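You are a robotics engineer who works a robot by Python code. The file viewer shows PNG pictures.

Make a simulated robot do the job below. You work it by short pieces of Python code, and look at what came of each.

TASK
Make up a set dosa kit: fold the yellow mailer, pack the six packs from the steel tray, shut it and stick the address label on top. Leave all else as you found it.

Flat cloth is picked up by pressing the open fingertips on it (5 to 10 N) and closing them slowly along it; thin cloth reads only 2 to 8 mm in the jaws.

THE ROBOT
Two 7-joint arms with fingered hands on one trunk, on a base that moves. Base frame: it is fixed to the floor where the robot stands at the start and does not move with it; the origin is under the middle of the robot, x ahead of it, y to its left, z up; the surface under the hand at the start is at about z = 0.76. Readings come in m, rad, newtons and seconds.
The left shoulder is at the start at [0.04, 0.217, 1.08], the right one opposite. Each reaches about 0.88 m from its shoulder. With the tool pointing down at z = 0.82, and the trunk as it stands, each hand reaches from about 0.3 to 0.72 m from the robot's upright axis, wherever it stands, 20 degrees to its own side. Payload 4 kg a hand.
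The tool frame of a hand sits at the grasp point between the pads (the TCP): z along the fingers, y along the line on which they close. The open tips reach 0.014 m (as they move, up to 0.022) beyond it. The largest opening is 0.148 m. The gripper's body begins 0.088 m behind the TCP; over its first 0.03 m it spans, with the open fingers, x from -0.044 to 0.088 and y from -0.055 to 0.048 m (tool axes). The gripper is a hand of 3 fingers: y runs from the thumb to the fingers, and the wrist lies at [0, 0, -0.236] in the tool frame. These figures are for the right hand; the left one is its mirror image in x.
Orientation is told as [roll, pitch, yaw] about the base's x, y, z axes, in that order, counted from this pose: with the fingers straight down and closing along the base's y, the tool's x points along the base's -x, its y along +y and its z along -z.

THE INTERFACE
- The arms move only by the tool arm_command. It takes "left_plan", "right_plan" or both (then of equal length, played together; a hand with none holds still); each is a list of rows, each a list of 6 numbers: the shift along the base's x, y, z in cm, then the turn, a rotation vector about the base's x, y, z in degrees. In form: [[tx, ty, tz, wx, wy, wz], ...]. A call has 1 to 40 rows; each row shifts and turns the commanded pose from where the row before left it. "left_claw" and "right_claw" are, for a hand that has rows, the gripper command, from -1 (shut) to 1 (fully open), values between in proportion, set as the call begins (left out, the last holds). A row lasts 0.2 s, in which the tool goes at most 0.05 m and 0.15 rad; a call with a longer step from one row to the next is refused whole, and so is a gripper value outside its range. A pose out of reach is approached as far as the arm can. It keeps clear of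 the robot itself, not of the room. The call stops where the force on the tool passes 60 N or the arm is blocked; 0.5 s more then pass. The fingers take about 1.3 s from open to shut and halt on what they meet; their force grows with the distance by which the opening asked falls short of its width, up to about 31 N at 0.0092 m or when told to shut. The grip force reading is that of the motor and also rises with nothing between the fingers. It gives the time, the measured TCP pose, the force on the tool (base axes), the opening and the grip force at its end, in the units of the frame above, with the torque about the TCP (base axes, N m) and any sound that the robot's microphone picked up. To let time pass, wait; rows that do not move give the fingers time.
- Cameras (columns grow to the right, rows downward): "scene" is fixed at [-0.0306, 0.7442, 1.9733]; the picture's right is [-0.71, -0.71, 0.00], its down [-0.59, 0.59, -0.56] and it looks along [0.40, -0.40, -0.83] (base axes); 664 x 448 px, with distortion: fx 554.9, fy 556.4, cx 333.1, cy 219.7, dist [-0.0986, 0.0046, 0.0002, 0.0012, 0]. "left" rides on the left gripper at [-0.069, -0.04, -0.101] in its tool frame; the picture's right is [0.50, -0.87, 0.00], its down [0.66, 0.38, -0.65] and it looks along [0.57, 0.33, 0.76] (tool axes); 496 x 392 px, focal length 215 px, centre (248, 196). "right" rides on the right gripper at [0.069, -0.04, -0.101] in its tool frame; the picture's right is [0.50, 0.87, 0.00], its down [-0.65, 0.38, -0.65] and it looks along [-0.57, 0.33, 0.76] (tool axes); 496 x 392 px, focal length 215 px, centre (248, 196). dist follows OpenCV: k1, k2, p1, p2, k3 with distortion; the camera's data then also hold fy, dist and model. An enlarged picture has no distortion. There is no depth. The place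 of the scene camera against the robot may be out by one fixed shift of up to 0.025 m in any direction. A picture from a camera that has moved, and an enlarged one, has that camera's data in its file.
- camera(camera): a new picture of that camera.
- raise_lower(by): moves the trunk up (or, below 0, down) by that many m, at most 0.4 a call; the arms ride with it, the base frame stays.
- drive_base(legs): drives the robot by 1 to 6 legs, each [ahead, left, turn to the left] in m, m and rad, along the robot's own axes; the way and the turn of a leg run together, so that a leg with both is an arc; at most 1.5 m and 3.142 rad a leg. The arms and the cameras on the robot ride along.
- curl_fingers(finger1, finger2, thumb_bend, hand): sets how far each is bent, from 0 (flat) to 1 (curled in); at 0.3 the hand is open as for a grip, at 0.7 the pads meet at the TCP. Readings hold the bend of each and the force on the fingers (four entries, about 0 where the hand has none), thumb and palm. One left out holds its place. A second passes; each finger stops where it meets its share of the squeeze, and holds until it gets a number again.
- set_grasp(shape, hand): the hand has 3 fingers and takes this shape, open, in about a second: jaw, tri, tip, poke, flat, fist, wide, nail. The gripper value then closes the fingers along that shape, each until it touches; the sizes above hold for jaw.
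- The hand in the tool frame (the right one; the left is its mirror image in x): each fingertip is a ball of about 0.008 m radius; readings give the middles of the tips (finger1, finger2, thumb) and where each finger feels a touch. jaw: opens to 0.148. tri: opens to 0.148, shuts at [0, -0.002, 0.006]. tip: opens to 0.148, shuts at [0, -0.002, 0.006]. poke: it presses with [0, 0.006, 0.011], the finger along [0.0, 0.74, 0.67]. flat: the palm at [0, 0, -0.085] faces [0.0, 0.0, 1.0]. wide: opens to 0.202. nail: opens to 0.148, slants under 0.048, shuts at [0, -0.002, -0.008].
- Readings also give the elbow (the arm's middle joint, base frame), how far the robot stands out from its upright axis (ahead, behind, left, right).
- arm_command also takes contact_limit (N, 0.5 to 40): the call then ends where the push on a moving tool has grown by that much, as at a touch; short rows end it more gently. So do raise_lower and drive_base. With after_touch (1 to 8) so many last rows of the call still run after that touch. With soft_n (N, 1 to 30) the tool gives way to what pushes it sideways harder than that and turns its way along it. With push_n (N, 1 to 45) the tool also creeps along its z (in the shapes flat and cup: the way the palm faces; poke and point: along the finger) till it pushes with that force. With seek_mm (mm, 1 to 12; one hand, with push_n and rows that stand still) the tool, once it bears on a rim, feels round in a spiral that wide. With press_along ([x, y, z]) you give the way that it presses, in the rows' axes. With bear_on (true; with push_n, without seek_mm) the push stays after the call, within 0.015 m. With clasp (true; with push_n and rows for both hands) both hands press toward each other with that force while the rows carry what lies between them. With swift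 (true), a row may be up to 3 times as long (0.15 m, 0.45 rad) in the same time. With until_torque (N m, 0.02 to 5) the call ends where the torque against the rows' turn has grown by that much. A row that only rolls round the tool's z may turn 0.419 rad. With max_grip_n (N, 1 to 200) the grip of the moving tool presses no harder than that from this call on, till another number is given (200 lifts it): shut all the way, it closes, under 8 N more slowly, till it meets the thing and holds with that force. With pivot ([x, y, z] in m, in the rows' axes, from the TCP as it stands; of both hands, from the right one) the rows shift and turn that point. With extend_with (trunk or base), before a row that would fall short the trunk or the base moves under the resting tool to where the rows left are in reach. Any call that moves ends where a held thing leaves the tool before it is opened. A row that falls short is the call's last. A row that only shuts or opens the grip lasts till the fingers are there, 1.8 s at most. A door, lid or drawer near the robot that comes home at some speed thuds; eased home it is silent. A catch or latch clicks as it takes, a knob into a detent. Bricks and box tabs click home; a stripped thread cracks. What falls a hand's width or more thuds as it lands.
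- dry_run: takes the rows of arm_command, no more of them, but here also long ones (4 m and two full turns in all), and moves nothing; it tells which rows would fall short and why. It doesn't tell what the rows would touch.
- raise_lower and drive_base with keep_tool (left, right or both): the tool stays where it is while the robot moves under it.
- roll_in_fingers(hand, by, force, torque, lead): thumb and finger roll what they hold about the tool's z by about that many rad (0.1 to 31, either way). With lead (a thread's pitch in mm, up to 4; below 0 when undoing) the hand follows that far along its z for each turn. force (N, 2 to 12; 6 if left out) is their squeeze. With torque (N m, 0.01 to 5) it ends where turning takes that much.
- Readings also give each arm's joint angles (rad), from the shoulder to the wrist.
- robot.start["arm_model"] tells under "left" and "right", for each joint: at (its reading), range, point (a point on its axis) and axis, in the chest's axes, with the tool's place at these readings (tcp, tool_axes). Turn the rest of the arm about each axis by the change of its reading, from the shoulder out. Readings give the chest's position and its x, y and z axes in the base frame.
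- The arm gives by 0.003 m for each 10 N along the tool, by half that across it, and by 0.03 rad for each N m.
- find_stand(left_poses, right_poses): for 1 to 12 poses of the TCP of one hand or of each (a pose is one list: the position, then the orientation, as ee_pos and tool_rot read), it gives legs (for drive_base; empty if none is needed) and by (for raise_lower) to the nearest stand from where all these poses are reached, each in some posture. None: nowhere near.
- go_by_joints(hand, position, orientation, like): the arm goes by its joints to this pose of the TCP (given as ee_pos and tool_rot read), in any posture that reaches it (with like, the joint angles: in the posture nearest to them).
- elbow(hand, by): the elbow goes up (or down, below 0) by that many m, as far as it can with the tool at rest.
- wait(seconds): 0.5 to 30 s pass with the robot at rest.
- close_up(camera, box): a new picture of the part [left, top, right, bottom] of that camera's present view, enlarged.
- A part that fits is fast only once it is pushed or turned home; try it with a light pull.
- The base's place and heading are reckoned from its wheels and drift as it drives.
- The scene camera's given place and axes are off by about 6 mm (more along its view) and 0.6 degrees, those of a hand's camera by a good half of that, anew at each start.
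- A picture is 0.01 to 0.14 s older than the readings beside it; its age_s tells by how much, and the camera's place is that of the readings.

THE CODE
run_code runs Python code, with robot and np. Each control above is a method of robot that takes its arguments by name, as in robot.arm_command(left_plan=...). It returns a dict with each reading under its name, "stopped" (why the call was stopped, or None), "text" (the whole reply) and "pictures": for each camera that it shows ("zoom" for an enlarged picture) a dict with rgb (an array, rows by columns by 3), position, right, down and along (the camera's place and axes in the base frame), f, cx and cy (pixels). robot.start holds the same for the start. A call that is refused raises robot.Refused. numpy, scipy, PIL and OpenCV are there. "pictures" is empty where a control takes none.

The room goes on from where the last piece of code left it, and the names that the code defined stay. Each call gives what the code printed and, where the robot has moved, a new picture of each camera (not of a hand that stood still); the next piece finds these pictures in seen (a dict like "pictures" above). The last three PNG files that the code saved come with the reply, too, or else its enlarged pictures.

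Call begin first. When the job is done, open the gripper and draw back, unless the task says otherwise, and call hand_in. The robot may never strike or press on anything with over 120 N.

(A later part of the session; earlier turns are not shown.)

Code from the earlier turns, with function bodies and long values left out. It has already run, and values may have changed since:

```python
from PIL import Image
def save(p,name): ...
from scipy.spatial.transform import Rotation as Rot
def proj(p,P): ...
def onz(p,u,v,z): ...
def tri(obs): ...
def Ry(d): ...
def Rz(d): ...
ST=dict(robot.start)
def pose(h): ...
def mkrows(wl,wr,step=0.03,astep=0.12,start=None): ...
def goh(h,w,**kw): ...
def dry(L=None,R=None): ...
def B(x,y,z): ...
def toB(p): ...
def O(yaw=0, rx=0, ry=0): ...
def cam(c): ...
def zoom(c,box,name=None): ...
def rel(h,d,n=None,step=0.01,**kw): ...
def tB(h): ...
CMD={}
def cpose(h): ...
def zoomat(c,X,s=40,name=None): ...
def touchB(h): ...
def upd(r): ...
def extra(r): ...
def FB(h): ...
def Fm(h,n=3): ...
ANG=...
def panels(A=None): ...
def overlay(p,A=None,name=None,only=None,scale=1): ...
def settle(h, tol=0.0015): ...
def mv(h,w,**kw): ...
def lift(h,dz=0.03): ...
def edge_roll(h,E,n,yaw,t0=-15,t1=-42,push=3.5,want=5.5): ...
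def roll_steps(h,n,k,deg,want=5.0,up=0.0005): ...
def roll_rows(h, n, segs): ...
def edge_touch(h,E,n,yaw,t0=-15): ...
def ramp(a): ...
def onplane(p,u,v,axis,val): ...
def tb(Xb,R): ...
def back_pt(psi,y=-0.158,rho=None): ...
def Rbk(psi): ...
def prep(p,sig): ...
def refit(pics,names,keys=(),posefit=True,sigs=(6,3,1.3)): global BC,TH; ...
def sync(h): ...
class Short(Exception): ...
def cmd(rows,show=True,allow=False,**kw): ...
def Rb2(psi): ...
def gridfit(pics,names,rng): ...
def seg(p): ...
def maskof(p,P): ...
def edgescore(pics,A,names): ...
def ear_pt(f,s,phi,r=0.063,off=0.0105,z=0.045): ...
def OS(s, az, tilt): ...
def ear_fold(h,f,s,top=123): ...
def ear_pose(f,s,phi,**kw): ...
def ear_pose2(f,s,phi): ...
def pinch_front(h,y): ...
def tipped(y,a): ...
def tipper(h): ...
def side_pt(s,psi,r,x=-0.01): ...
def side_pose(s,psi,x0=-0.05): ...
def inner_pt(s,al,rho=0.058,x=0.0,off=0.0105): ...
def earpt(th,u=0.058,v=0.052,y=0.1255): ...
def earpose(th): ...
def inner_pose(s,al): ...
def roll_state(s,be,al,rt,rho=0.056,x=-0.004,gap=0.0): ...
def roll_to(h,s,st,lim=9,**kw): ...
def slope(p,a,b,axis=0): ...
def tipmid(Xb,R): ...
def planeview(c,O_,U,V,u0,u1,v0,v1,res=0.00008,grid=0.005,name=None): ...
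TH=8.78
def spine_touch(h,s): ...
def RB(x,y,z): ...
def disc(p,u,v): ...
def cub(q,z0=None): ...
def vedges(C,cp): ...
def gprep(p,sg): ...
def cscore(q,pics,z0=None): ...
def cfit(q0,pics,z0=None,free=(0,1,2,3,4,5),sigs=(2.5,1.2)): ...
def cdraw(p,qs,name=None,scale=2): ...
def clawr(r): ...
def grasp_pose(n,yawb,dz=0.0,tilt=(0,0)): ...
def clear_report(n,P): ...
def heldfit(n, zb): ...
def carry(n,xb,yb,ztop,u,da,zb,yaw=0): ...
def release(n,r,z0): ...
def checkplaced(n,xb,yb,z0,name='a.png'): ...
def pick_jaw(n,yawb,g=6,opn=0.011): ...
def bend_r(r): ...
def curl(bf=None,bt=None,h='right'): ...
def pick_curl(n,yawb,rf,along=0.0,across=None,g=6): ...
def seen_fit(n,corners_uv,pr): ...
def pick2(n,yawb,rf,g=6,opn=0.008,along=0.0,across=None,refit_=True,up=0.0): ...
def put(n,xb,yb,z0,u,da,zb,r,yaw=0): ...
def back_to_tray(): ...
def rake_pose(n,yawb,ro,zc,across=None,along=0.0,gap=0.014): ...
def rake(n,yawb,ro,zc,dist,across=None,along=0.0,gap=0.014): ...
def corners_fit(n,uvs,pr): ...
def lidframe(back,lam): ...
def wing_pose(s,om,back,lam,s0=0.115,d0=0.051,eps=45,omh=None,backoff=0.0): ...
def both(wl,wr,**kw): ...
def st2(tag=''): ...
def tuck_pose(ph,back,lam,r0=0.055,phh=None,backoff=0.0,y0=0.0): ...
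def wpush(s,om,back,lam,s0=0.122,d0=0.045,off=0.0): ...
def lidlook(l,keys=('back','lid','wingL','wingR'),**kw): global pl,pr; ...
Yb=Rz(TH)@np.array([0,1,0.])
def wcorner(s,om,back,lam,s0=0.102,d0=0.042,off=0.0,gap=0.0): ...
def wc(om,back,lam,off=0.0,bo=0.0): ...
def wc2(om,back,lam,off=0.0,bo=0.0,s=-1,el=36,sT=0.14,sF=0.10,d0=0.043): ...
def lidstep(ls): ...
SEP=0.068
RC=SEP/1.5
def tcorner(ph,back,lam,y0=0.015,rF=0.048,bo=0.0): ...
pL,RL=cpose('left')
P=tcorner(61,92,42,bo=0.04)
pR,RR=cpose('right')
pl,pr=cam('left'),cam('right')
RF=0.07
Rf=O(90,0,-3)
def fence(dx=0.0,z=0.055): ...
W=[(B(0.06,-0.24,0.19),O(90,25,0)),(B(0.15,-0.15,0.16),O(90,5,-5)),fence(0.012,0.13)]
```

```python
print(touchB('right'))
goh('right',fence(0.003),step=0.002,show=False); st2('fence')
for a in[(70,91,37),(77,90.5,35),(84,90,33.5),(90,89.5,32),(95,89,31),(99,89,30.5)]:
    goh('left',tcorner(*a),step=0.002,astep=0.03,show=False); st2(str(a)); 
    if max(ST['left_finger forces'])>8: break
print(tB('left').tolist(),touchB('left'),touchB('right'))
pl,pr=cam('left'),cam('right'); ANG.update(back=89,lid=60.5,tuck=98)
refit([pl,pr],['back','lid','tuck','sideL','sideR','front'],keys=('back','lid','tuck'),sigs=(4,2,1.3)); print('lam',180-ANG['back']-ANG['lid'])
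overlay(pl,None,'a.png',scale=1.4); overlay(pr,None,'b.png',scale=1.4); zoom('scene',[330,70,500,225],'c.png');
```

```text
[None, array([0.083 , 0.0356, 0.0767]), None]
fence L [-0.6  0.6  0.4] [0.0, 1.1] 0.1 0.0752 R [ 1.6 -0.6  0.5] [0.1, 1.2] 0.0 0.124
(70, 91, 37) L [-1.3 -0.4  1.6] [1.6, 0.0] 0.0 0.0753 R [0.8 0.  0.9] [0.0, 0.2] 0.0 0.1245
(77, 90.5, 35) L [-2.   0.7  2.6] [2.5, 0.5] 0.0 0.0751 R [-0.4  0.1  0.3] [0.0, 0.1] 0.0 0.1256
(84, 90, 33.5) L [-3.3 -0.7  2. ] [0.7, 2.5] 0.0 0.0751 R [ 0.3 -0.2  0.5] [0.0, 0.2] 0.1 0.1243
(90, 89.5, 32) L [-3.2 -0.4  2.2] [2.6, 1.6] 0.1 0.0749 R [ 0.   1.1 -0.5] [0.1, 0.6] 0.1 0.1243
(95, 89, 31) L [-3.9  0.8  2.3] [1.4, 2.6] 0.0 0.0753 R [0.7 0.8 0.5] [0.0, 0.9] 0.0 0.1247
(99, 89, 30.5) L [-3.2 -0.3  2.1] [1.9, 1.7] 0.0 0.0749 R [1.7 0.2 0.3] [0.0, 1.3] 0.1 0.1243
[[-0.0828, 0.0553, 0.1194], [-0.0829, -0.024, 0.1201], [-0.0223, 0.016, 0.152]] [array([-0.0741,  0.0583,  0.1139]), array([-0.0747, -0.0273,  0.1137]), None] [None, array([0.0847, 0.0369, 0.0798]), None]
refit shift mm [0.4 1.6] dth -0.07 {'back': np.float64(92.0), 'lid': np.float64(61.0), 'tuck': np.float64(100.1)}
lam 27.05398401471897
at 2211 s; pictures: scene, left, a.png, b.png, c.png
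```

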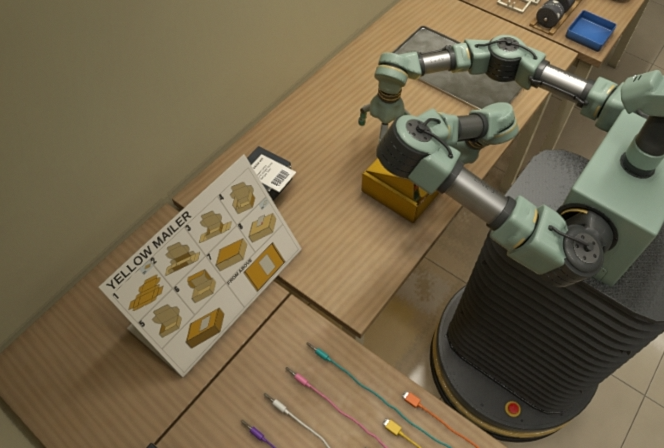

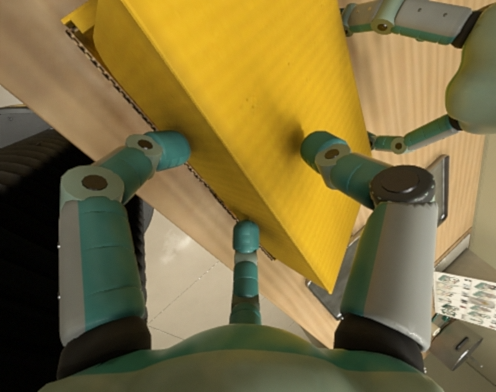

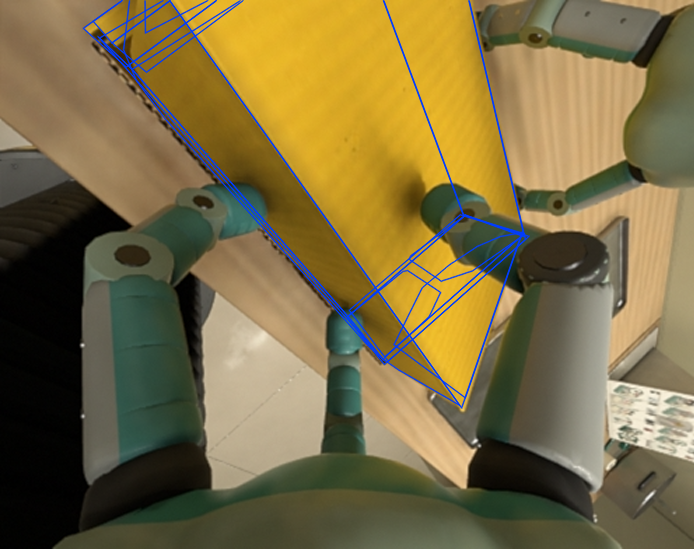

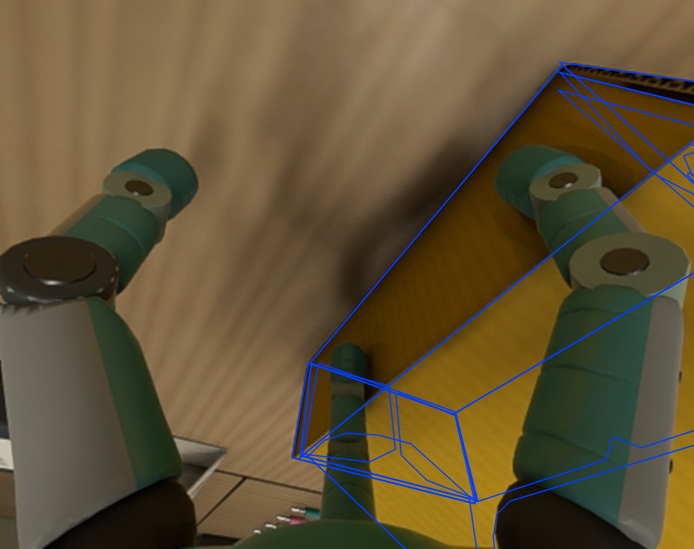

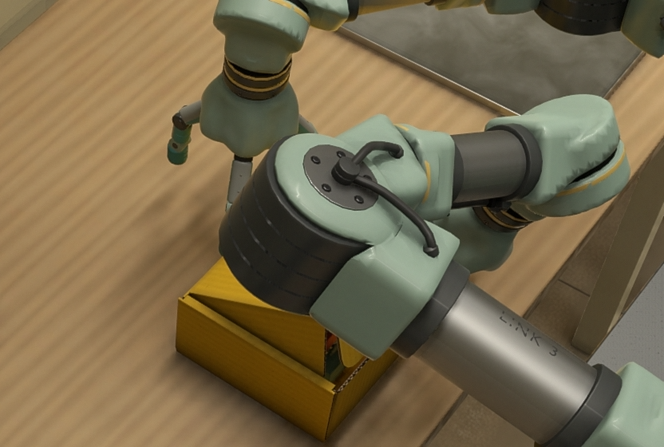

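```python
zoom('left',[50,0,190,111],'a.png'); zoom('left',[170,150,290,245],'b.png'); zoom('scene',[400,178,445,210],'c.png');
P_=panels()[0]; print(np.round(P_['tuck'],4))
```

```text
[[-0.0644 -0.113   0.1537]
 [-0.0796 -0.113   0.104 ]
 [-0.0837 -0.107   0.0906]
 [-0.0854 -0.093   0.0849]
 [-0.0854  0.093   0.0849]
 [-0.0837  0.107   0.0906]
 [-0.0796  0.113   0.104 ]
 [-0.0644  0.113   0.1537]]
at 2211 s; pictures: a.png, b.png, c.png
```

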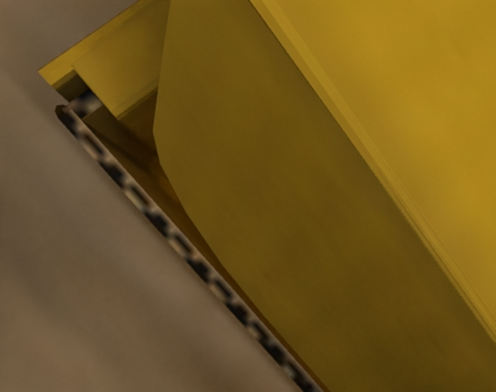

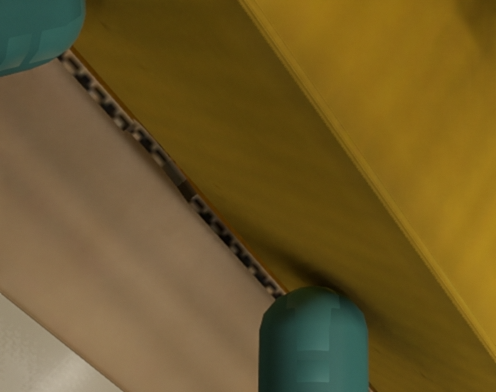

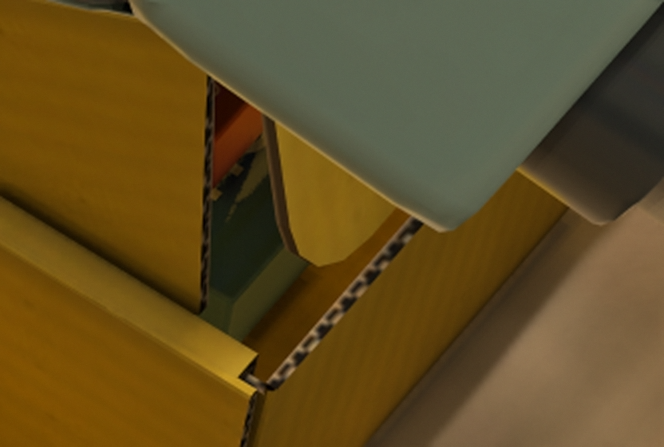

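```python
h='left'
rel(h,[0.0035,0,0.0],step=0.001,show=False); st2('in'); print(touchB('left'))
zoom('left',[50,0,190,111],'a.png')
for k in range(4):
    rel(h,[-0.0003,0,-0.004],step=0.001,show=False); st2(str(k)); print('   ',tB('left').tolist(),touchB('left'))
    if ST['left_finger forces'][4]>6: break
zoom('left',[50,0,190,111],'b.png'); zoom('scene',[400,178,445,210],'c.png');
```

```text
in L [-3.3 -1.   1.4] [1.7, 2.2] 0.0 0.0757 R [ 1.5 -0.3 -0.3] [0.0, 1.5] 0.0 0.1244
[array([-0.0757,  0.0551,  0.1142]), array([-0.0775, -0.03  ,  0.1147]), None]
0 L [-3.2  0.1  0.9] [2.1, 1.0] 0.0 0.0751 R [ 1.2 -1.4  0.1] [0.1, 1.3] 0.0 0.1247
    [[-0.0815, 0.0524, 0.1172], [-0.0826, -0.0258, 0.1177], [-0.0223, 0.0138, 0.1491]] [array([-0.0744,  0.0549,  0.1105]), array([-0.0742, -0.0282,  0.1106]), None]
1 L [-2.   0.7  0.6] [0.9, 1.5] 0.0 0.0747 R [ 1.2 -0.6  1.3] [0.0, 1.3] 0.0 0.1248
    [[-0.0825, 0.0538, 0.1123], [-0.0832, -0.0247, 0.1133], [-0.0231, 0.0141, 0.1448]] [array([-0.0754,  0.0568,  0.1069]), array([-0.0759, -0.0265,  0.1066]), None]
2 L [-2.6  0.8  1.1] [1.4, 1.1] 0.1 0.0751 R [ 0.8  0.9 -0.6] [0.1, 1.2] 0.0 0.1238
    [[-0.0807, 0.052, 0.1089], [-0.0816, -0.0272, 0.1081], [-0.0212, 0.013, 0.1411]] [array([-0.0743,  0.0558,  0.1016]), array([-0.0741, -0.0304,  0.1024]), None]
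3 L [-3.5  0.5  2. ] [1.9, 1.2] 0.1 0.0749 R [ 1.2 -0.7  0. ] [0.1, 1.4] 0.0 0.1243
    [[-0.0828, 0.0523, 0.1056], [-0.0832, -0.026, 0.1072], [-0.0239, 0.014, 0.1382]] [array([-0.0761,  0.0556,  0.1009]), array([-0.0759, -0.0291,  0.0996]), None]
at 2218 s; pictures: scene, left, a.png, b.png, c.png
```

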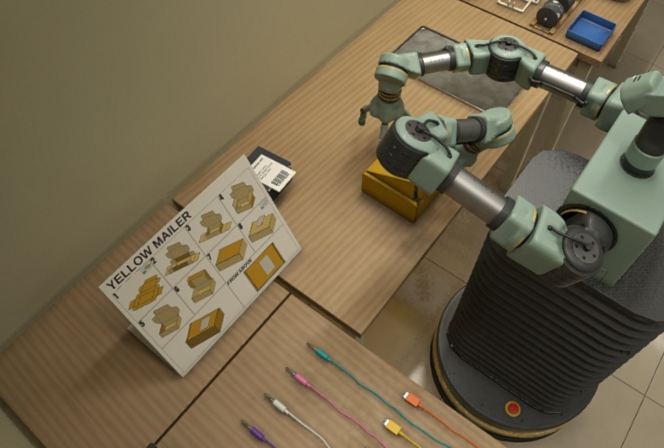

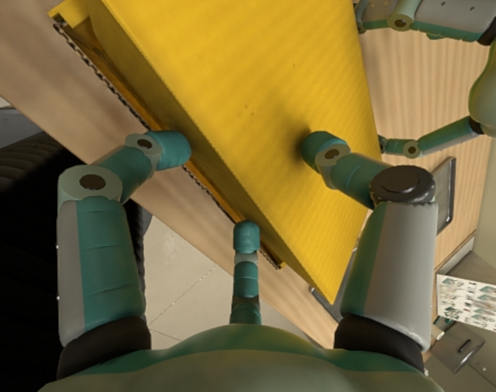

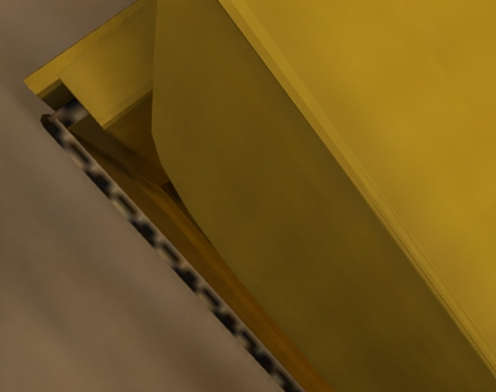

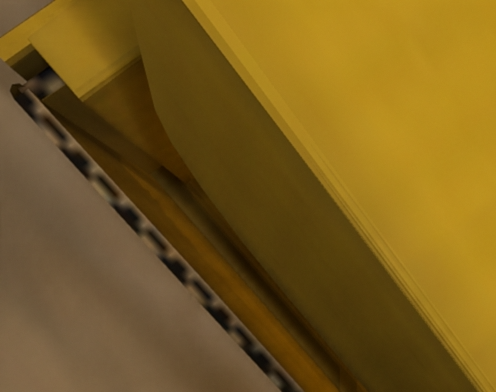

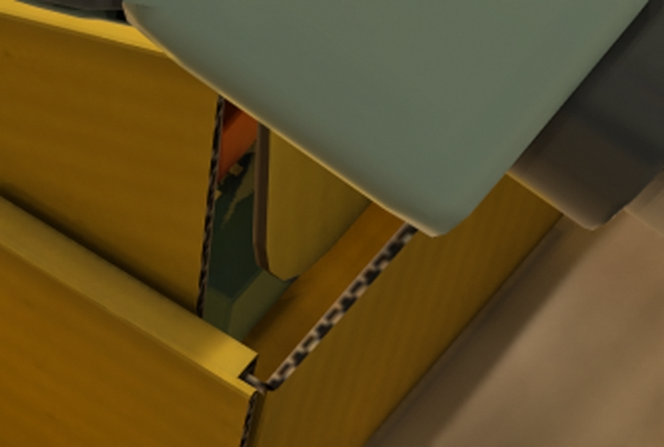

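```python
rel(h,[-0.001,0,-0.007],step=0.001,show=False); st2('down'); print(tB('left').tolist())
p0,R0_=cpose(h); T=p0+R0_@np.array([0,-RC,0.006])
def aboutT(T,ang,dz=0.0,dx=0.0):
    R=Rz(TH)@Ry(ang)@Rz(-TH)@R0_; return (T+Rz(TH)@np.array([dx,0,dz])-R@np.array([0,-RC,0.006]),R)
for ang,dz,dx in[(3,-0.002,-0.002),(7,-0.004,-0.004),(12,-0.005,-0.007),(20,-0.006,-0.010),(30,-0.007,-0.013)]:
    goh(h,aboutT(T,ang,dz,dx),step=0.002,astep=0.03,show=False); st2(str(ang)); print('   ',tB('left').tolist())
zoom('left',[20,0,200,142],'b.png'); zoom('scene',[380,160,450,215],'c.png');
```

```text
down L [-2.5 -1.   3.6] [1.3, 0.9] 2.7 0.0749 R [ 2.  -0.3  0.4] [0.0, 1.6] 0.0 0.1246
[[-0.0857, 0.0541, 0.0987], [-0.0852, -0.0246, 0.098], [-0.0235, 0.0139, 0.1302]]
3 L [-0.4 -1.4  1.6] [1.1, 0.8] 2.7 0.0759 R [ 1.9 -0.9  0.1] [0.0, 1.2] 0.1 0.1247
    [[-0.0881, 0.0549, 0.0987], [-0.0877, -0.0239, 0.099], [-0.0253, 0.0154, 0.1287]]
7 L [ 2.  -0.5  1.2] [0.0, 0.0] 2.5 0.0744 R [ 1.  -0.4  0. ] [0.0, 0.6] 0.0 0.1236
    [[-0.0903, 0.0521, 0.1007], [-0.0908, -0.0257, 0.1015], [-0.0271, 0.0136, 0.1249]]
12 L [1.7 0.6 1.5] [0.0, 0.0] 2.4 0.074 R [0.4 0.1 0.2] [0.0, 0.1] 0.0 0.1239
    [[-0.0932, 0.0534, 0.1065], [-0.0937, -0.0244, 0.1072], [-0.0282, 0.015, 0.1251]]
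20 L [1.5 0.  1.3] [0.0, 0.0] 2.3 0.074 R [-0.  -1.1  0.2] [0.0, 0.0] 0.1 0.1239
    [[-0.1009, 0.0521, 0.1133], [-0.1012, -0.0257, 0.1139], [-0.0339, 0.0137, 0.1227]]
30 L [1.2 1.  2.6] [0.0, 0.0] 2.4 0.074 R [0.5 0.2 0.1] [0.0, 0.1] 0.1 0.1239
    [[-0.1016, 0.0529, 0.1258], [-0.1019, -0.0249, 0.1267], [-0.0341, 0.0144, 0.1234]]
at 2227 s; pictures: scene, left, b.png, c.png
```

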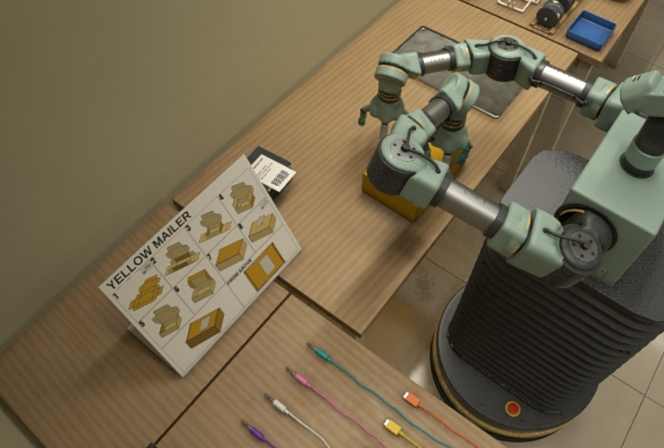

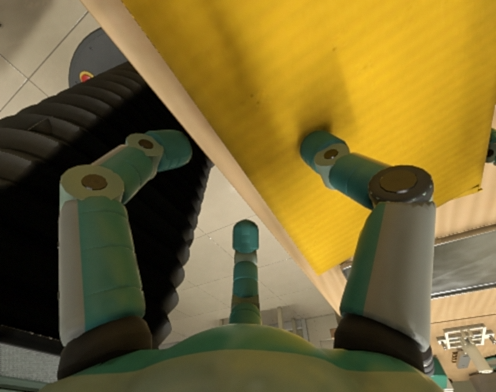

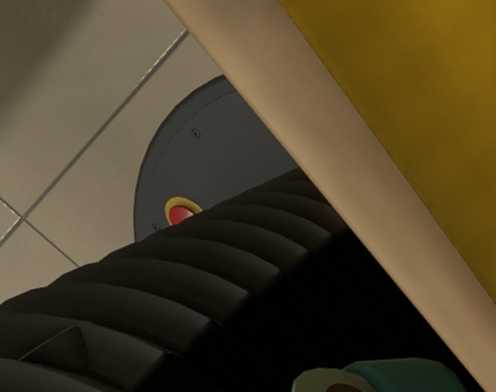

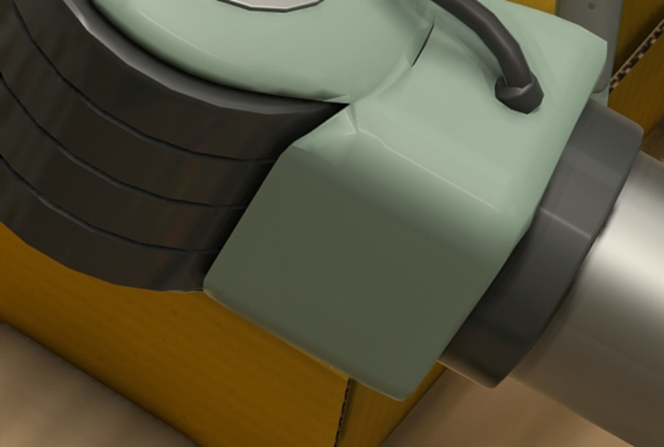

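```python
goh('right',[fence(0.014),fence(0.014,0.12)],step=0.012,show=False)
mv('right',[(B(0.12,-0.18,0.15),O(80)),(B(-0.06,-0.23,0.11),O(55,10,0))],right_claw=1)
pr=cam('right'); save(pr,'a.png')
for k in range(9):
    z=tB(h)[2,2]; d=min(0.005,z-0.0885)
    if d<0.0006: break
    rel(h,[-0.0008,0,-d],step=0.00125,show=False); print(np.round(FB(h),1),ST['left_finger forces'],tB(h)[2])
    if ST['left_finger forces'][4]>12: break
zoomat('right',B(-0.06,-0.08,0.08),110,'b.png');
```

```text
[-0.5 -0.2  0.8] [0.0, 0.1, 0.0, 0.1, 1.4, 0.0] [-0.0384  0.0126  0.1181]
[ 0.9 -0.2  2.5] [0.1, 0.1, 0.1, 0.0, 2.5, 0.1] [-0.0383  0.013   0.1144]
[ 0.8 -0.9  1.8] [0.0, 0.0, 0.0, 0.0, 2.1, 0.0] [-0.0402  0.0123  0.1096]
[-0.4  0.   2.5] [0.1, 0.0, 0.0, 0.0, 2.0, 0.0] [-0.0409  0.0128  0.1057]
[0.3 0.7 0.9] [0.0, 0.0, 0.0, 0.0, 0.8, 0.0] [-0.0405  0.0126  0.0973]
[0.4 1.2 1. ] [0.1, 0.1, 0.0, 0.1, 1.6, 0.0] [-0.0421  0.0125  0.0931]
[ 0.4 -0.8  2. ] [0.0, 0.1, 0.1, 0.0, 1.9, 0.0] [-0.0431  0.0137  0.0898]
[-0.2 -0.2  1.9] [0.0, 0.2, 0.0, 0.0, 1.8, 0.1] [-0.0437  0.0145  0.0879]
at 2246 s; pictures: scene, right, left, a.png, b.png
```

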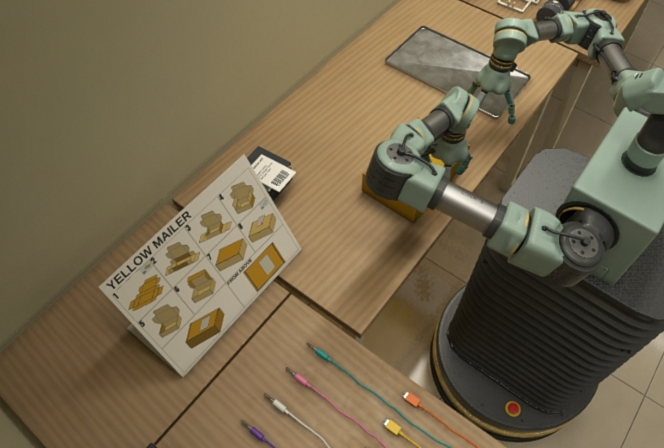

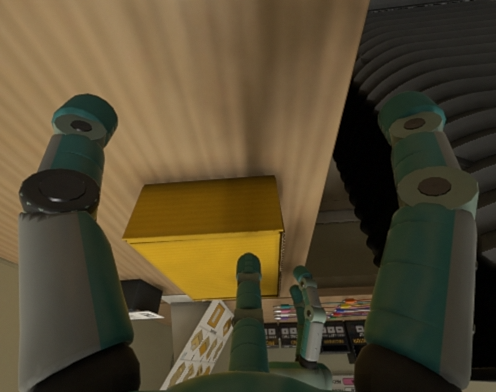

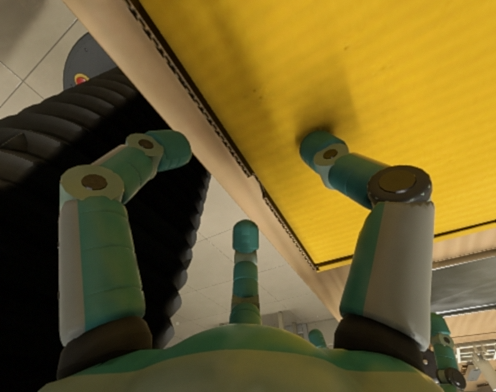

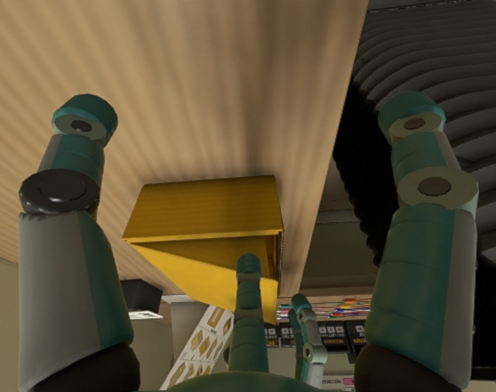

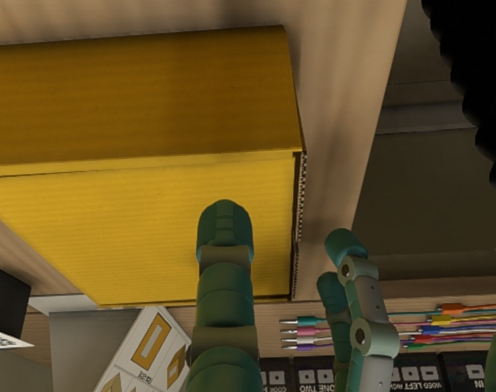

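```python
rel(h,[0,0,-0.003],step=0.0005,contact_limit=3,show=False); print(np.round(Fm(h),1),ST['left_finger forces'],tB(h)[2])
lift(h,0.012); print(ST['left_finger forces'])
mv('left',[(cpose(h)[0]+[0,0,0.04],cpose(h)[1]),(B(-0.07,0.23,0.12),O(125,-10,0))],left_claw=1)
def lidmeas(name=None):
    a=planeview('right',(0,-0.1172,0),(1,0,0),(0,0,1),-0.1,0.1,0.066,0.1,res=0.0002)
    b=planeview('left',(0,0.1172,0),(1,0,0),(0,0,1),-0.1,0.1,0.066,0.1,res=0.0002)
    return np.vstack([a,b])
m0=lidmeas()
upd(robot.wait(seconds=30)); upd(robot.wait(seconds=30))
m1=lidmeas(); Image.fromarray(np.vstack([m0,m1])).save('a.png')
pl,pr=cam('left'),cam('right'); ANG.update(back=90,lid=90,tuck=90)
refit([pl,pr],['back','lid','sideL','sideR','front'],keys=('back','lid'),sigs=(3,1.3)); print('lam',180-ANG['back']-ANG['lid'])
zoom('scene',[345,110,485,230],'c.png');
```

```text
[-1.3 -0.1  1.9] [0.0, 0.1, 0.1, 0.1, 2.5, 0.0] [-0.0427  0.0138  0.0853]
[0.0, 0.1, 0.0, 0.1, 0.1, 0.1]
refit shift mm [-0.5 -0.5] dth -0.28 {'back': np.float64(91.4), 'lid': np.float64(91.7)}
lam -3.015418300268209
at 2315 s; pictures: scene, left, a.png, c.png
```

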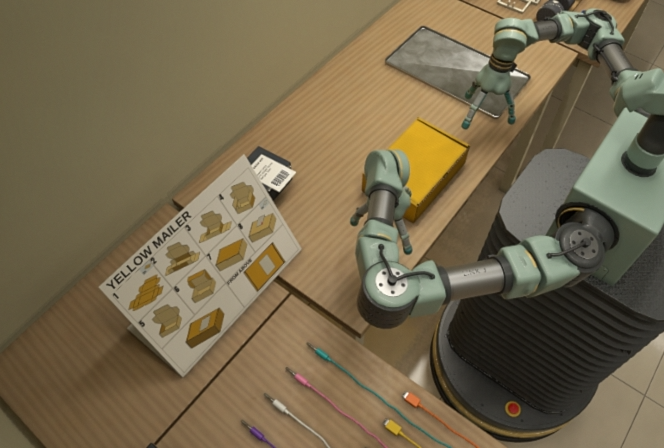

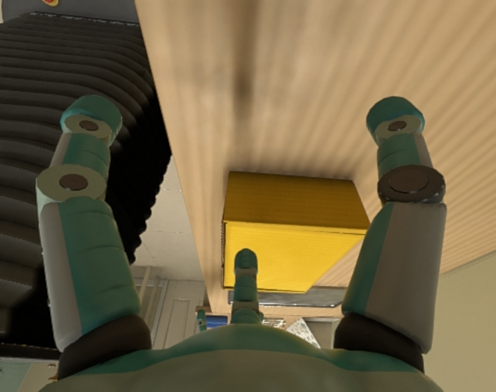

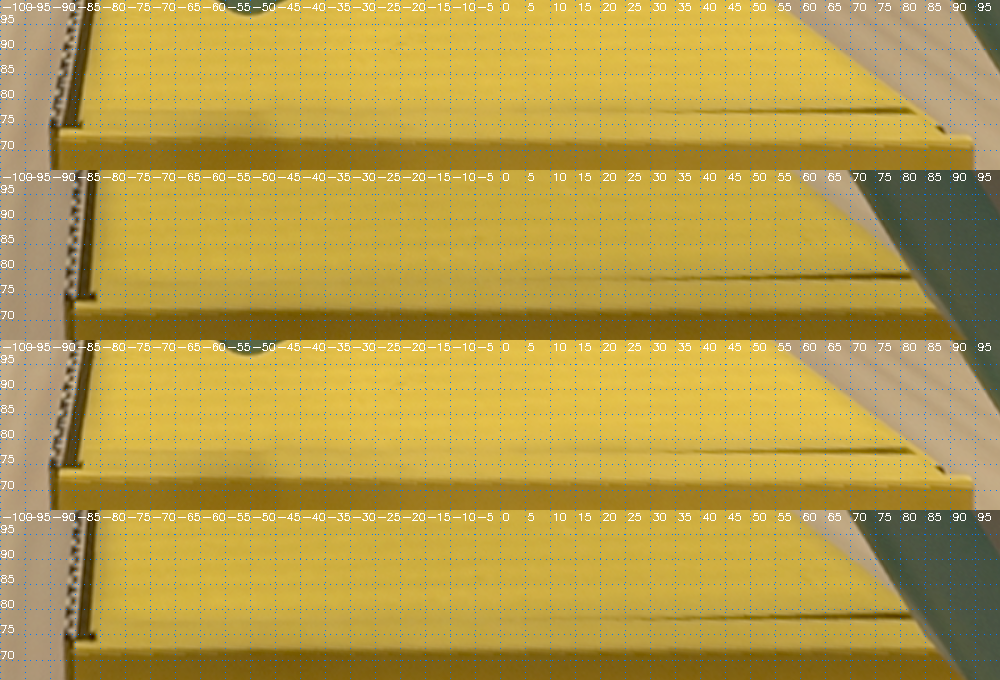

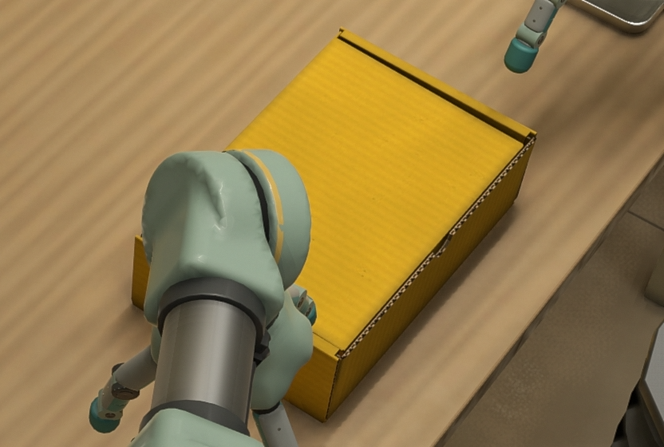

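```python
mv('right',(B(-0.08,-0.26,0.17),O(0)))
mv('left',[(B(-0.02,0.2,0.16),O(180)),(B(0.13,0.2,0.15),O(200,0,-20))],left_claw=1)
L1=cam('left'); save(L1,'a.png')
zoom('scene',[235,135,315,205],'b.png'); zoom('scene',[225,195,305,295],'c.png'); print(ST['left_joint angles'],toB(ST['left_elbow']))
```

```text
[1.731, 0.656, -1.669, 1.59, -2.208, 1.62, 2.396] [-0.1491  0.4034  0.3699]
at 2326 s; pictures: scene, right, left, a.png, b.png, c.png
```

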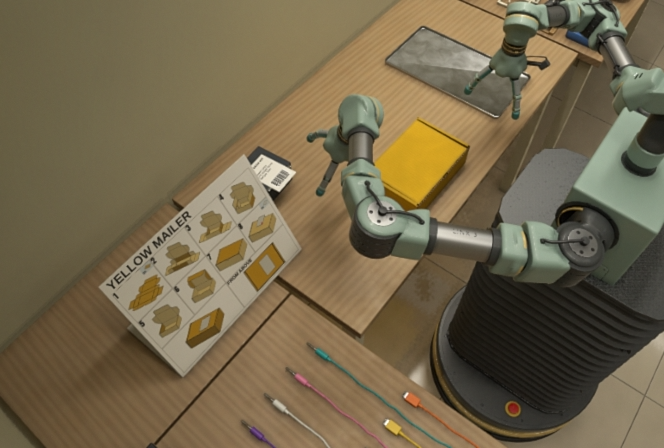

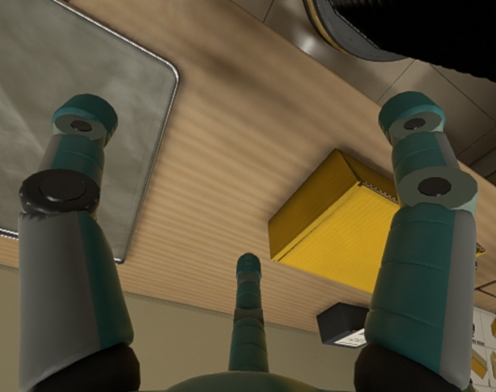

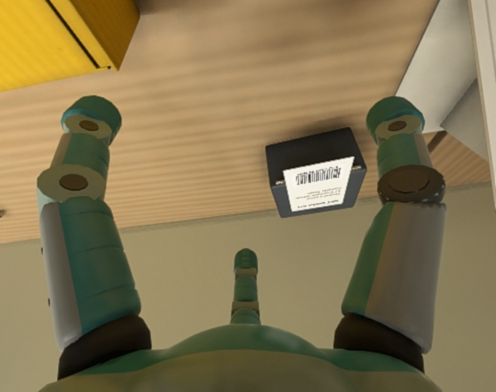

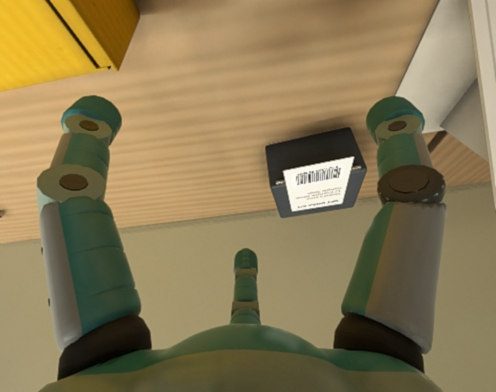

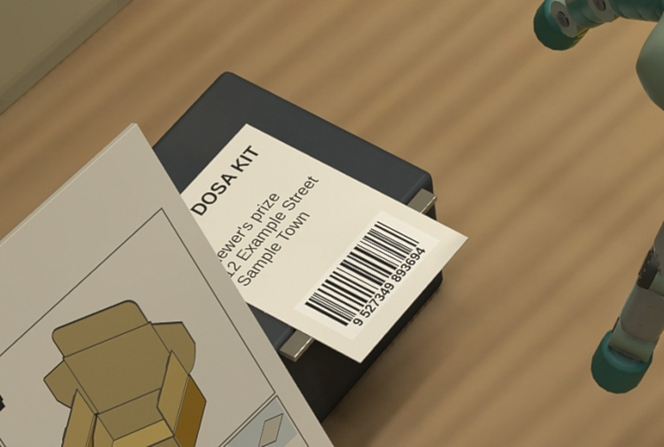

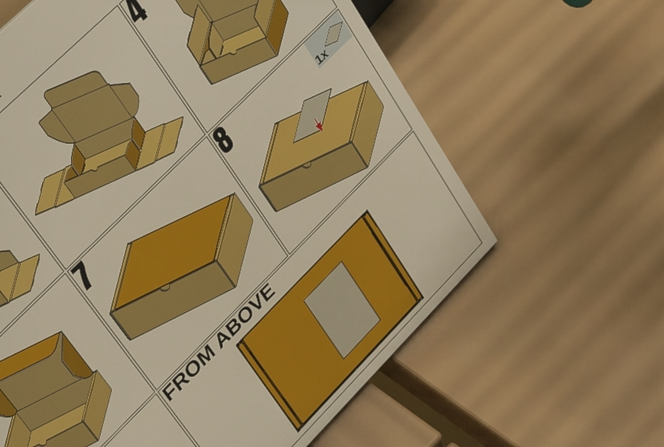

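```python
Z1=zoom('left',[250,115,390,226],'a.png')
mv('left',[(B(0.21,0.19,0.15),O(235,0,-25))])
c=cam('left'); X0=B(0.29,0.30,0.07); print(proj(c,X0)); 
Z2=zoomat('left',X0,100,'b.png'); print(toB(ST['left_elbow']),tB('left').tolist())
```

```text
[314.2497 186.7476]
[-0.1196  0.3621  0.3466] [[0.2033, 0.1072, 0.1419], [0.278, 0.2243, 0.1779], [0.1509, 0.2382, 0.1167]]
at 2329 s; pictures: scene, left, a.png, b.png
```

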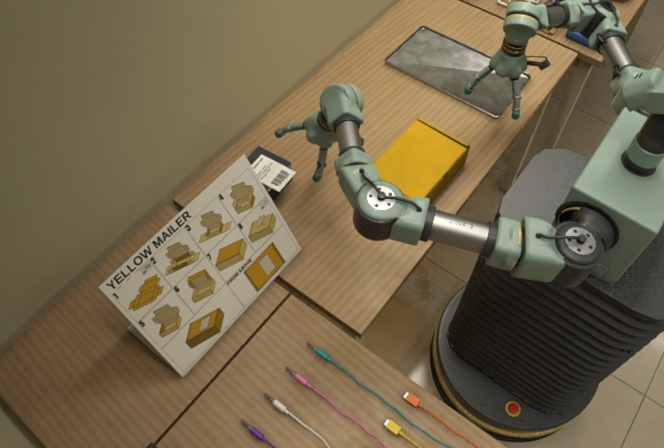

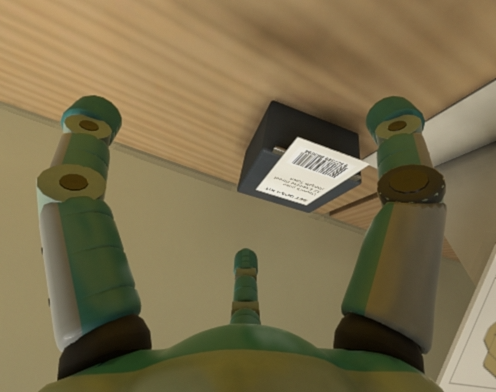

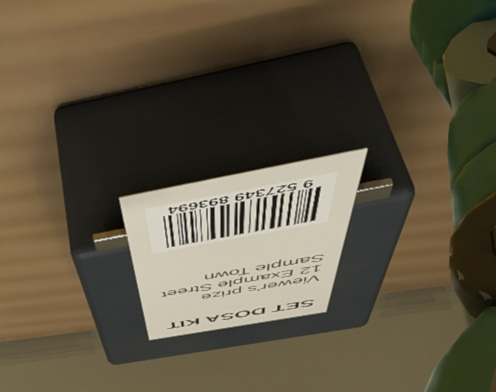

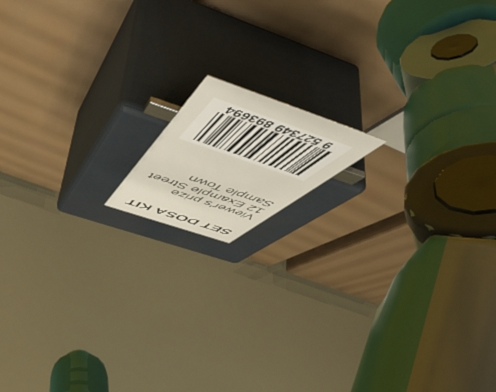

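```python
S1=zoom('scene',[235,135,315,205],'c.png')
obs={'nr':[(119,196),(208,75),(468,238)],'nl':[(368,148),(387,143),(361,363)],'fl':[(326,322),(230,243),None],'fr':[(148,339),(104,205),(246,124)],'bar_r':[(93,236),(150,99),(435,195)],'bar_l':[(392,181),(364,174),(296,357)]}
LB={}
for k,(a,b,c) in obs.items():
    X,e=tri([(Z1,*a),(Z2,*b)]); s=''
    if c: X3,e3=tri([(Z1,*a),(Z2,*b),(S1,*c)]); s=str(np.round(toB(X3),4))+str(np.round(e3[2],0))
    LB[k]=X; print(k,np.round(toB(X),4),np.round(e,1).tolist(),s)
print(np.linalg.norm(LB['nr']-LB['nl']),np.linalg.norm(LB['nr']-LB['fr']),np.linalg.norm(LB['nl']-LB['fl']))
print([np.round(toB(onz(Z1,*uv,0.76)),3) for uv in[(55,106),(355,42)]])
```

```text
nr [0.2248 0.2314 0.0749] [[-0.2, -0.4], [0.1, 0.4]] [0.2249 0.2325 0.073 ][-1. -6.]
nl [0.2178 0.3079 0.0746] [[-0.1, -0.3], [0.1, 0.2]] [0.2163 0.3083 0.0739][-3. -7.]
fl [0.3245 0.3153 0.0805] [[-2.8, -5.1], [0.1, 4.3]] 
fr [0.3379 0.2427 0.0753] [[0.0, -0.1], [0.0, 0.0]] [0.3381 0.2442 0.0735][ 0. -9.]
bar_r [0.2508 0.2221 0.0723] [[-0.2, -0.3], [0.1, 0.3]] [0.2513 0.2229 0.0707][-0. -5.]
bar_l [0.2413 0.3223 0.0717] [[-0.8, -1.4], [0.1, 1.2]] [0.2392 0.3218 0.0718][-3. -6.]
0.07683149031917676 0.11365382364920637 0.10718053002947196
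[array([0.26 , 0.214, 0.   ]), array([0.25 , 0.333, 0.   ])]
at 2329 s; pictures: c.png
```

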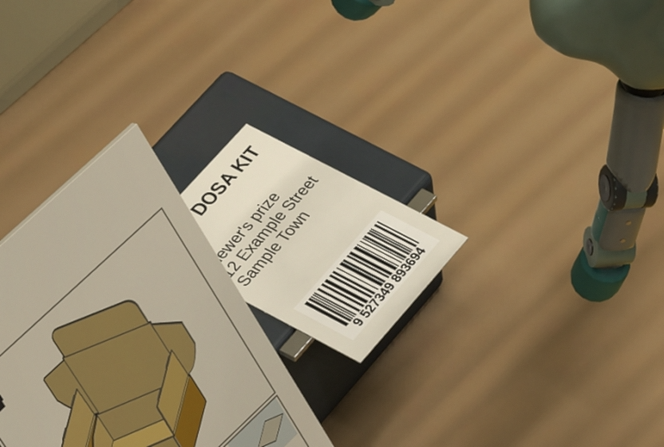

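```python
LN=toB((LB['nr']+LB['nl'])/2); LN[2]=0.0742; LAZ=5.5
def lab_R(az,el):
    a,e=np.radians([az,el]); z=np.array([np.cos(a)*np.cos(e),np.sin(a)*np.cos(e),-np.sin(e)]); y=np.array([-np.cos(a)*np.sin(e),-np.sin(a)*np.sin(e),-np.cos(e)])
    return Rz(TH)@np.stack([np.cross(y,z),y,z],1)
def lab_pose(back=0.0,el=12,up=0.0):
    R=lab_R(LAZ,el); d=np.array([np.cos(np.radians(LAZ)),np.sin(np.radians(LAZ)),0])
    return (B(*(LN+d*(0.0115-back)+[0,0,up]))-R@np.array([0,-0.002,0.006]),R)
P=lab_pose(0.04); print(np.round(toB(P[0]-P[1][:,2]*0.236),3),np.round(toB(P[0]+P[1]@[-0.069,-0.04,-0.101]),3))
W=[(B(0.13,0.21,0.17),O(170,0,-30)),(B(0.14,0.235,0.15),O(115,0,-50)),lab_pose(0.06,25,0.04),P]
rows=mkrows(W+[lab_pose()],None,0.04,0.14); print(len(rows['left']),robot.dry_run(left_plan=[[float(x) for x in r] for r in rows['left']][:40])['text'])
```

```text
[-0.043  0.244  0.123] [0.09  0.326 0.134]
24 left hand would fall short: row 19, 20, 21, 22, 23 (row 19: joint 5 at its end (1 is at the shoulder); short by 0.013 m and 0.122 rad; another posture of the arm reaches the last pose; with extend_with the robot looks for a place from which the rows are in reach)
left fingertips at the last pose, as now bent (base frame): [[0.67, 0.278, 0.79], [0.698, 0.138, 0.791], [0.71, 0.213, 0.911]]
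at 2329 s; pictures: scene
```

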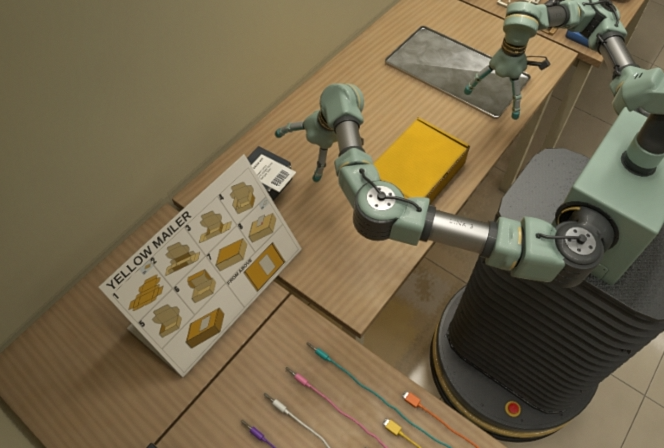

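```python
mv('left',[(B(0.08,0.2,0.19),O(190,0,-20))],left_claw=clawr(0.024))
r=upd(robot.drive_base(legs=[[-0.10,0,0]])); print(r['robot x, y, heading'],r['stopped'],extra(r)); CMD.clear()
def dry2(h,W,step=0.05,astep=0.14):
    rows=mkrows(W if h=='left' else None,W if h=='right' else None,step,astep)[h]; print(len(rows),robot.dry_run(**{h+'_plan':[[float(x) for x in r] for r in rows][:40]})['text'].split('\n')[0])
def place_pose(el=25,z=0.115,x=-0.043,y=0.0,az=0):
    R=lab_R(az,el); return (B(x,y,z)-R@np.array([0,-0.002,0.006]),R)
W=[(B(0.10,0.22,0.17),O(150,0,-35)),(B(0.14,0.245,0.15),O(110,0,-55)),lab_pose(0.06,25,0.04),lab_pose(0.04)]
dry2('left',W+[lab_pose(),lab_pose(0.12,20,0.08),place_pose(z=0.15),place_pose()])
print(ST['left_joint angles'],toB(ST['left_elbow']),toB(pose('left')[0]))
```

```text
[-0.0955, -0.1554, 0.099] None 
29 left hand would fall short: row 14, 15, 16, 17 (row 14: joint 5 at its end (1 is at the shoulder); short by 0.01 m and 0.07 rad; another posture of the arm reaches the last pose; with extend_with the robot looks for a place from which the rows are in reach)
[1.85, 0.728, -1.689, 1.794, -2.18, 1.696, 2.3] [-0.2645  0.4256  0.4015] [-0.0157  0.1976  0.1903]
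at 2337 s; pictures: scene, right, left
```

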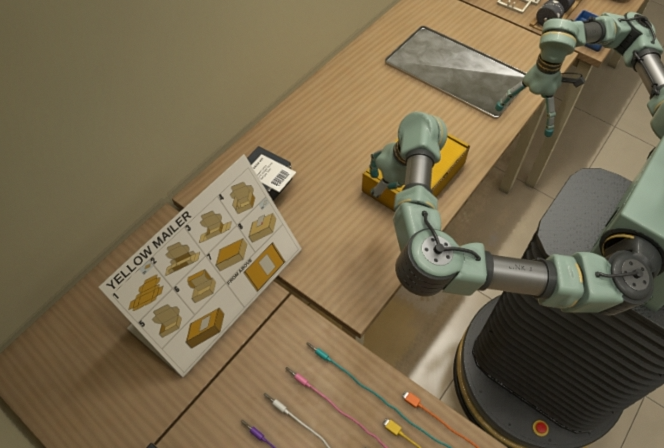

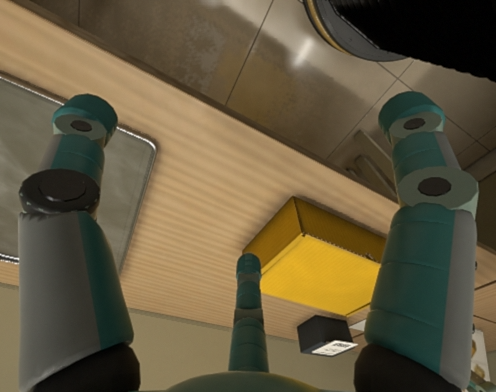

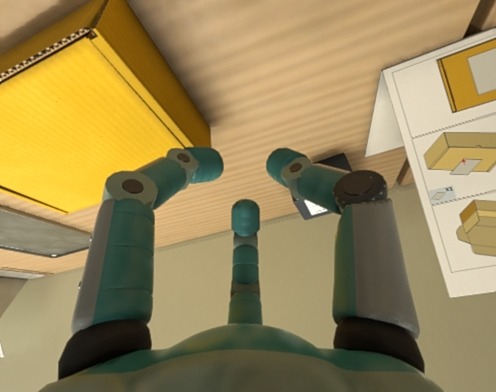

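```python
r=upd(robot.raise_lower(by=-0.11,keep_tool='both')); print(r['stopped'],extra(r),r['chest position']); CMD.clear()
print(toB(pose('left')[0]),toB(pose('right')[0]),toB(ST['left_elbow']),toB(ST['right_elbow']))
for el in (12,18):
    W=[(B(0.10,0.22,0.17),O(150,0,-35)),(B(0.14,0.245,0.15),O(110,0,-55)),lab_pose(0.06,25,0.04),lab_pose(0.04,el)]
    dry2('left',W+[lab_pose(0,el),lab_pose(0.12,22,0.08),place_pose(z=0.15),place_pose()])
```

```text
None  [-0.0911, -0.1528, 0.9739]
[-0.017   0.1981  0.192 ] [-0.1768 -0.2613  0.1703] [-0.2754  0.4089  0.3545] [-0.3033 -0.4903  0.3003]
29 left hand would fall short: row 16, 17 (row 16: joint 5 at its end (1 is at the shoulder); short by 0.019 m and 0.105 rad; another posture of the arm reaches the last pose; with extend_with the robot looks for a place from which the rows are in reach)
28 left hand would fall short: row 16 (row 16: joint 5 at its end (1 is at the shoulder); short by 0.037 m and 0.105 rad; another posture of the arm reaches the last pose; with extend_with the robot looks for a place from which the rows are in reach)
at 2339 s; pictures: scene
```

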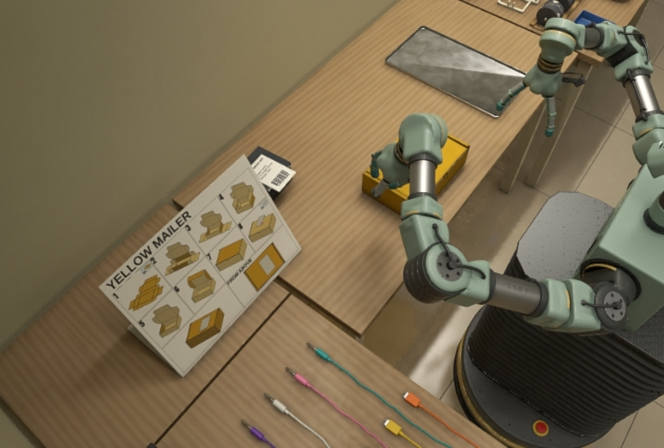

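```python
from scipy.optimize import least_squares
AM=robot.start['arm_model']
def chestT():
    return np.array(ST['chest position']),np.array(ST['chest axes']).T
def fk(h,q,ch=None):
    m=AM[h]; cp,cR=ch or chestT(); R=np.eye(3); t=np.zeros(3); pts=[]
    for i in range(7):
        a=np.array(m['axis'][i]); a/=np.linalg.norm(a); p=np.array(m['point'][i]); pts.append(cp+cR@(R@p+t))
        Ri=Rot.from_rotvec(a*(q[i]-m['at'][i])).as_matrix(); t=R@(p-Ri@p)+t; R=R@Ri
    return cp+cR@(R@np.array(m['tcp'])+t),cR@R@np.array(m['tool_axes']).T,np.array(pts)
p_,R_,pts=fk('left',ST['left_joint angles']); print(p_-pose('left')[0],Rot.from_matrix(R_@pose('left')[1].T).magnitude(),np.round(toB(pts),3).tolist(),AM['left']['range'])
def ik(h,P,q0,ch=None,w=0.01):
    lo,hi=np.array(AM[h]['range']).T; q0=np.clip(q0,lo+0.02,hi-0.02)
    def f(q):
        p,R,_=fk(h,q,ch); return np.r_[(p-P[0])*10,Rot.from_matrix(R@P[1].T).as_rotvec(),w*(q-q0)]
    s=least_squares(f,q0,bounds=(lo,hi),max_nfev=40); return s.x,np.linalg.norm(s.fun[:6]),np.minimum(s.x-lo,hi-s.x).min()
rng=np.random.default_rng(0); lo,hi=np.array(AM['left']['range']).T; sols=[]
for k in range(70):
    q,e,m=ik('left',lab_pose(0,12),lo+(hi-lo)*rng.random(7),w=0.003)
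    if e<0.01 and m>0.15: sols.append((m,q))
for m,q in sorted(sols,key=lambda s:-s[0])[:14]:
    pts=toB(fk('left',q)[2]); print(round(m,2),np.round(q,2),'elbow',np.round(pts[3],2),'wr',np.round(pts[5],2),np.round(pts[6],2))
```

```text
[-0.0037 -0.0016  0.0003] 0.002412928041883694 [[-0.546, 0.132, 0.215], [-0.547, 0.202, 0.215], [-0.471, 0.271, 0.255], [-0.277, 0.407, 0.355], [-0.206, 0.352, 0.381], [-0.102, 0.197, 0.414], [-0.083, 0.197, 0.362]] [[-1.15192, 2.96706], [-0.40143, 2.56563], [-2.56563, 2.56563], [0.03491, 2.51327], [-2.86234, 2.86234], [-2.86234, 2.86234], [-3.00197, 3.00197]]
0.99 [ 1.18  0.59 -1.14  1.29  0.28 -0.89 -1.71] elbow [-0.25  0.38  0.11] wr [-0.    0.25  0.12] [0.05 0.25 0.11]
0.96 [ 1.13  0.56 -1.03  1.29  0.28 -0.89 -1.8 ] elbow [-0.25  0.38  0.09] wr [-0.    0.25  0.12] [0.05 0.25 0.11]
0.93 [ 1.07  0.53 -0.9   1.29  0.28 -0.9  -1.91] elbow [-0.25  0.37  0.08] wr [-0.    0.25  0.12] [0.05 0.25 0.11]
0.87 [ 1.    0.47 -0.72  1.29  0.27 -0.9  -2.08] elbow [-0.25  0.35  0.05] wr [-0.    0.25  0.12] [0.05 0.25 0.11]
0.83 [ 1.49  0.62 -1.74  1.29  0.29 -0.87 -1.24] elbow [-0.23  0.39  0.18] wr [-0.    0.25  0.12] [0.05 0.25 0.11]
0.8 [ 1.5   0.62 -1.76  1.29  0.29 -0.87 -1.22] elbow [-0.23  0.39  0.19] wr [-0.    0.25  0.12] [0.05 0.25 0.11]
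0.78 [ 0.95  0.41 -0.57  1.29  0.26 -0.91 -2.22] elbow [-0.25  0.33  0.04] wr [-0.    0.25  0.12] [0.05 0.25 0.11]
0.52 [ 0.88  0.28 -0.32  1.29  0.25 -0.91 -2.48] elbow [-0.26  0.3   0.01] wr [-0.    0.25  0.12] [0.05 0.25 0.11]
0.39 [ 1.71  0.55 -2.18  1.29  0.28 -0.85 -0.87] elbow [-0.22  0.37  0.24] wr [-0.    0.25  0.12] [0.05 0.25 0.11]
0.35 [ 1.72  0.54 -2.22  1.29  0.28 -0.85 -0.83] elbow [-0.22  0.37  0.25] wr [-0.    0.25  0.12] [0.05 0.25 0.11]
0.24 [ 0.85  0.13 -0.05  1.29  0.23 -0.91 -2.77] elbow [-0.25  0.25 -0.  ] wr [-0.    0.25  0.12] [0.05 0.25 0.11]
0.17 [ 0.95 -0.23  0.58  1.29  0.19 -0.89  2.81] elbow [-0.24  0.14  0.03] wr [-0.    0.25  0.12] [0.05 0.25 0.11]
at 2339 s; pictures: none, as the robot has not moved
```

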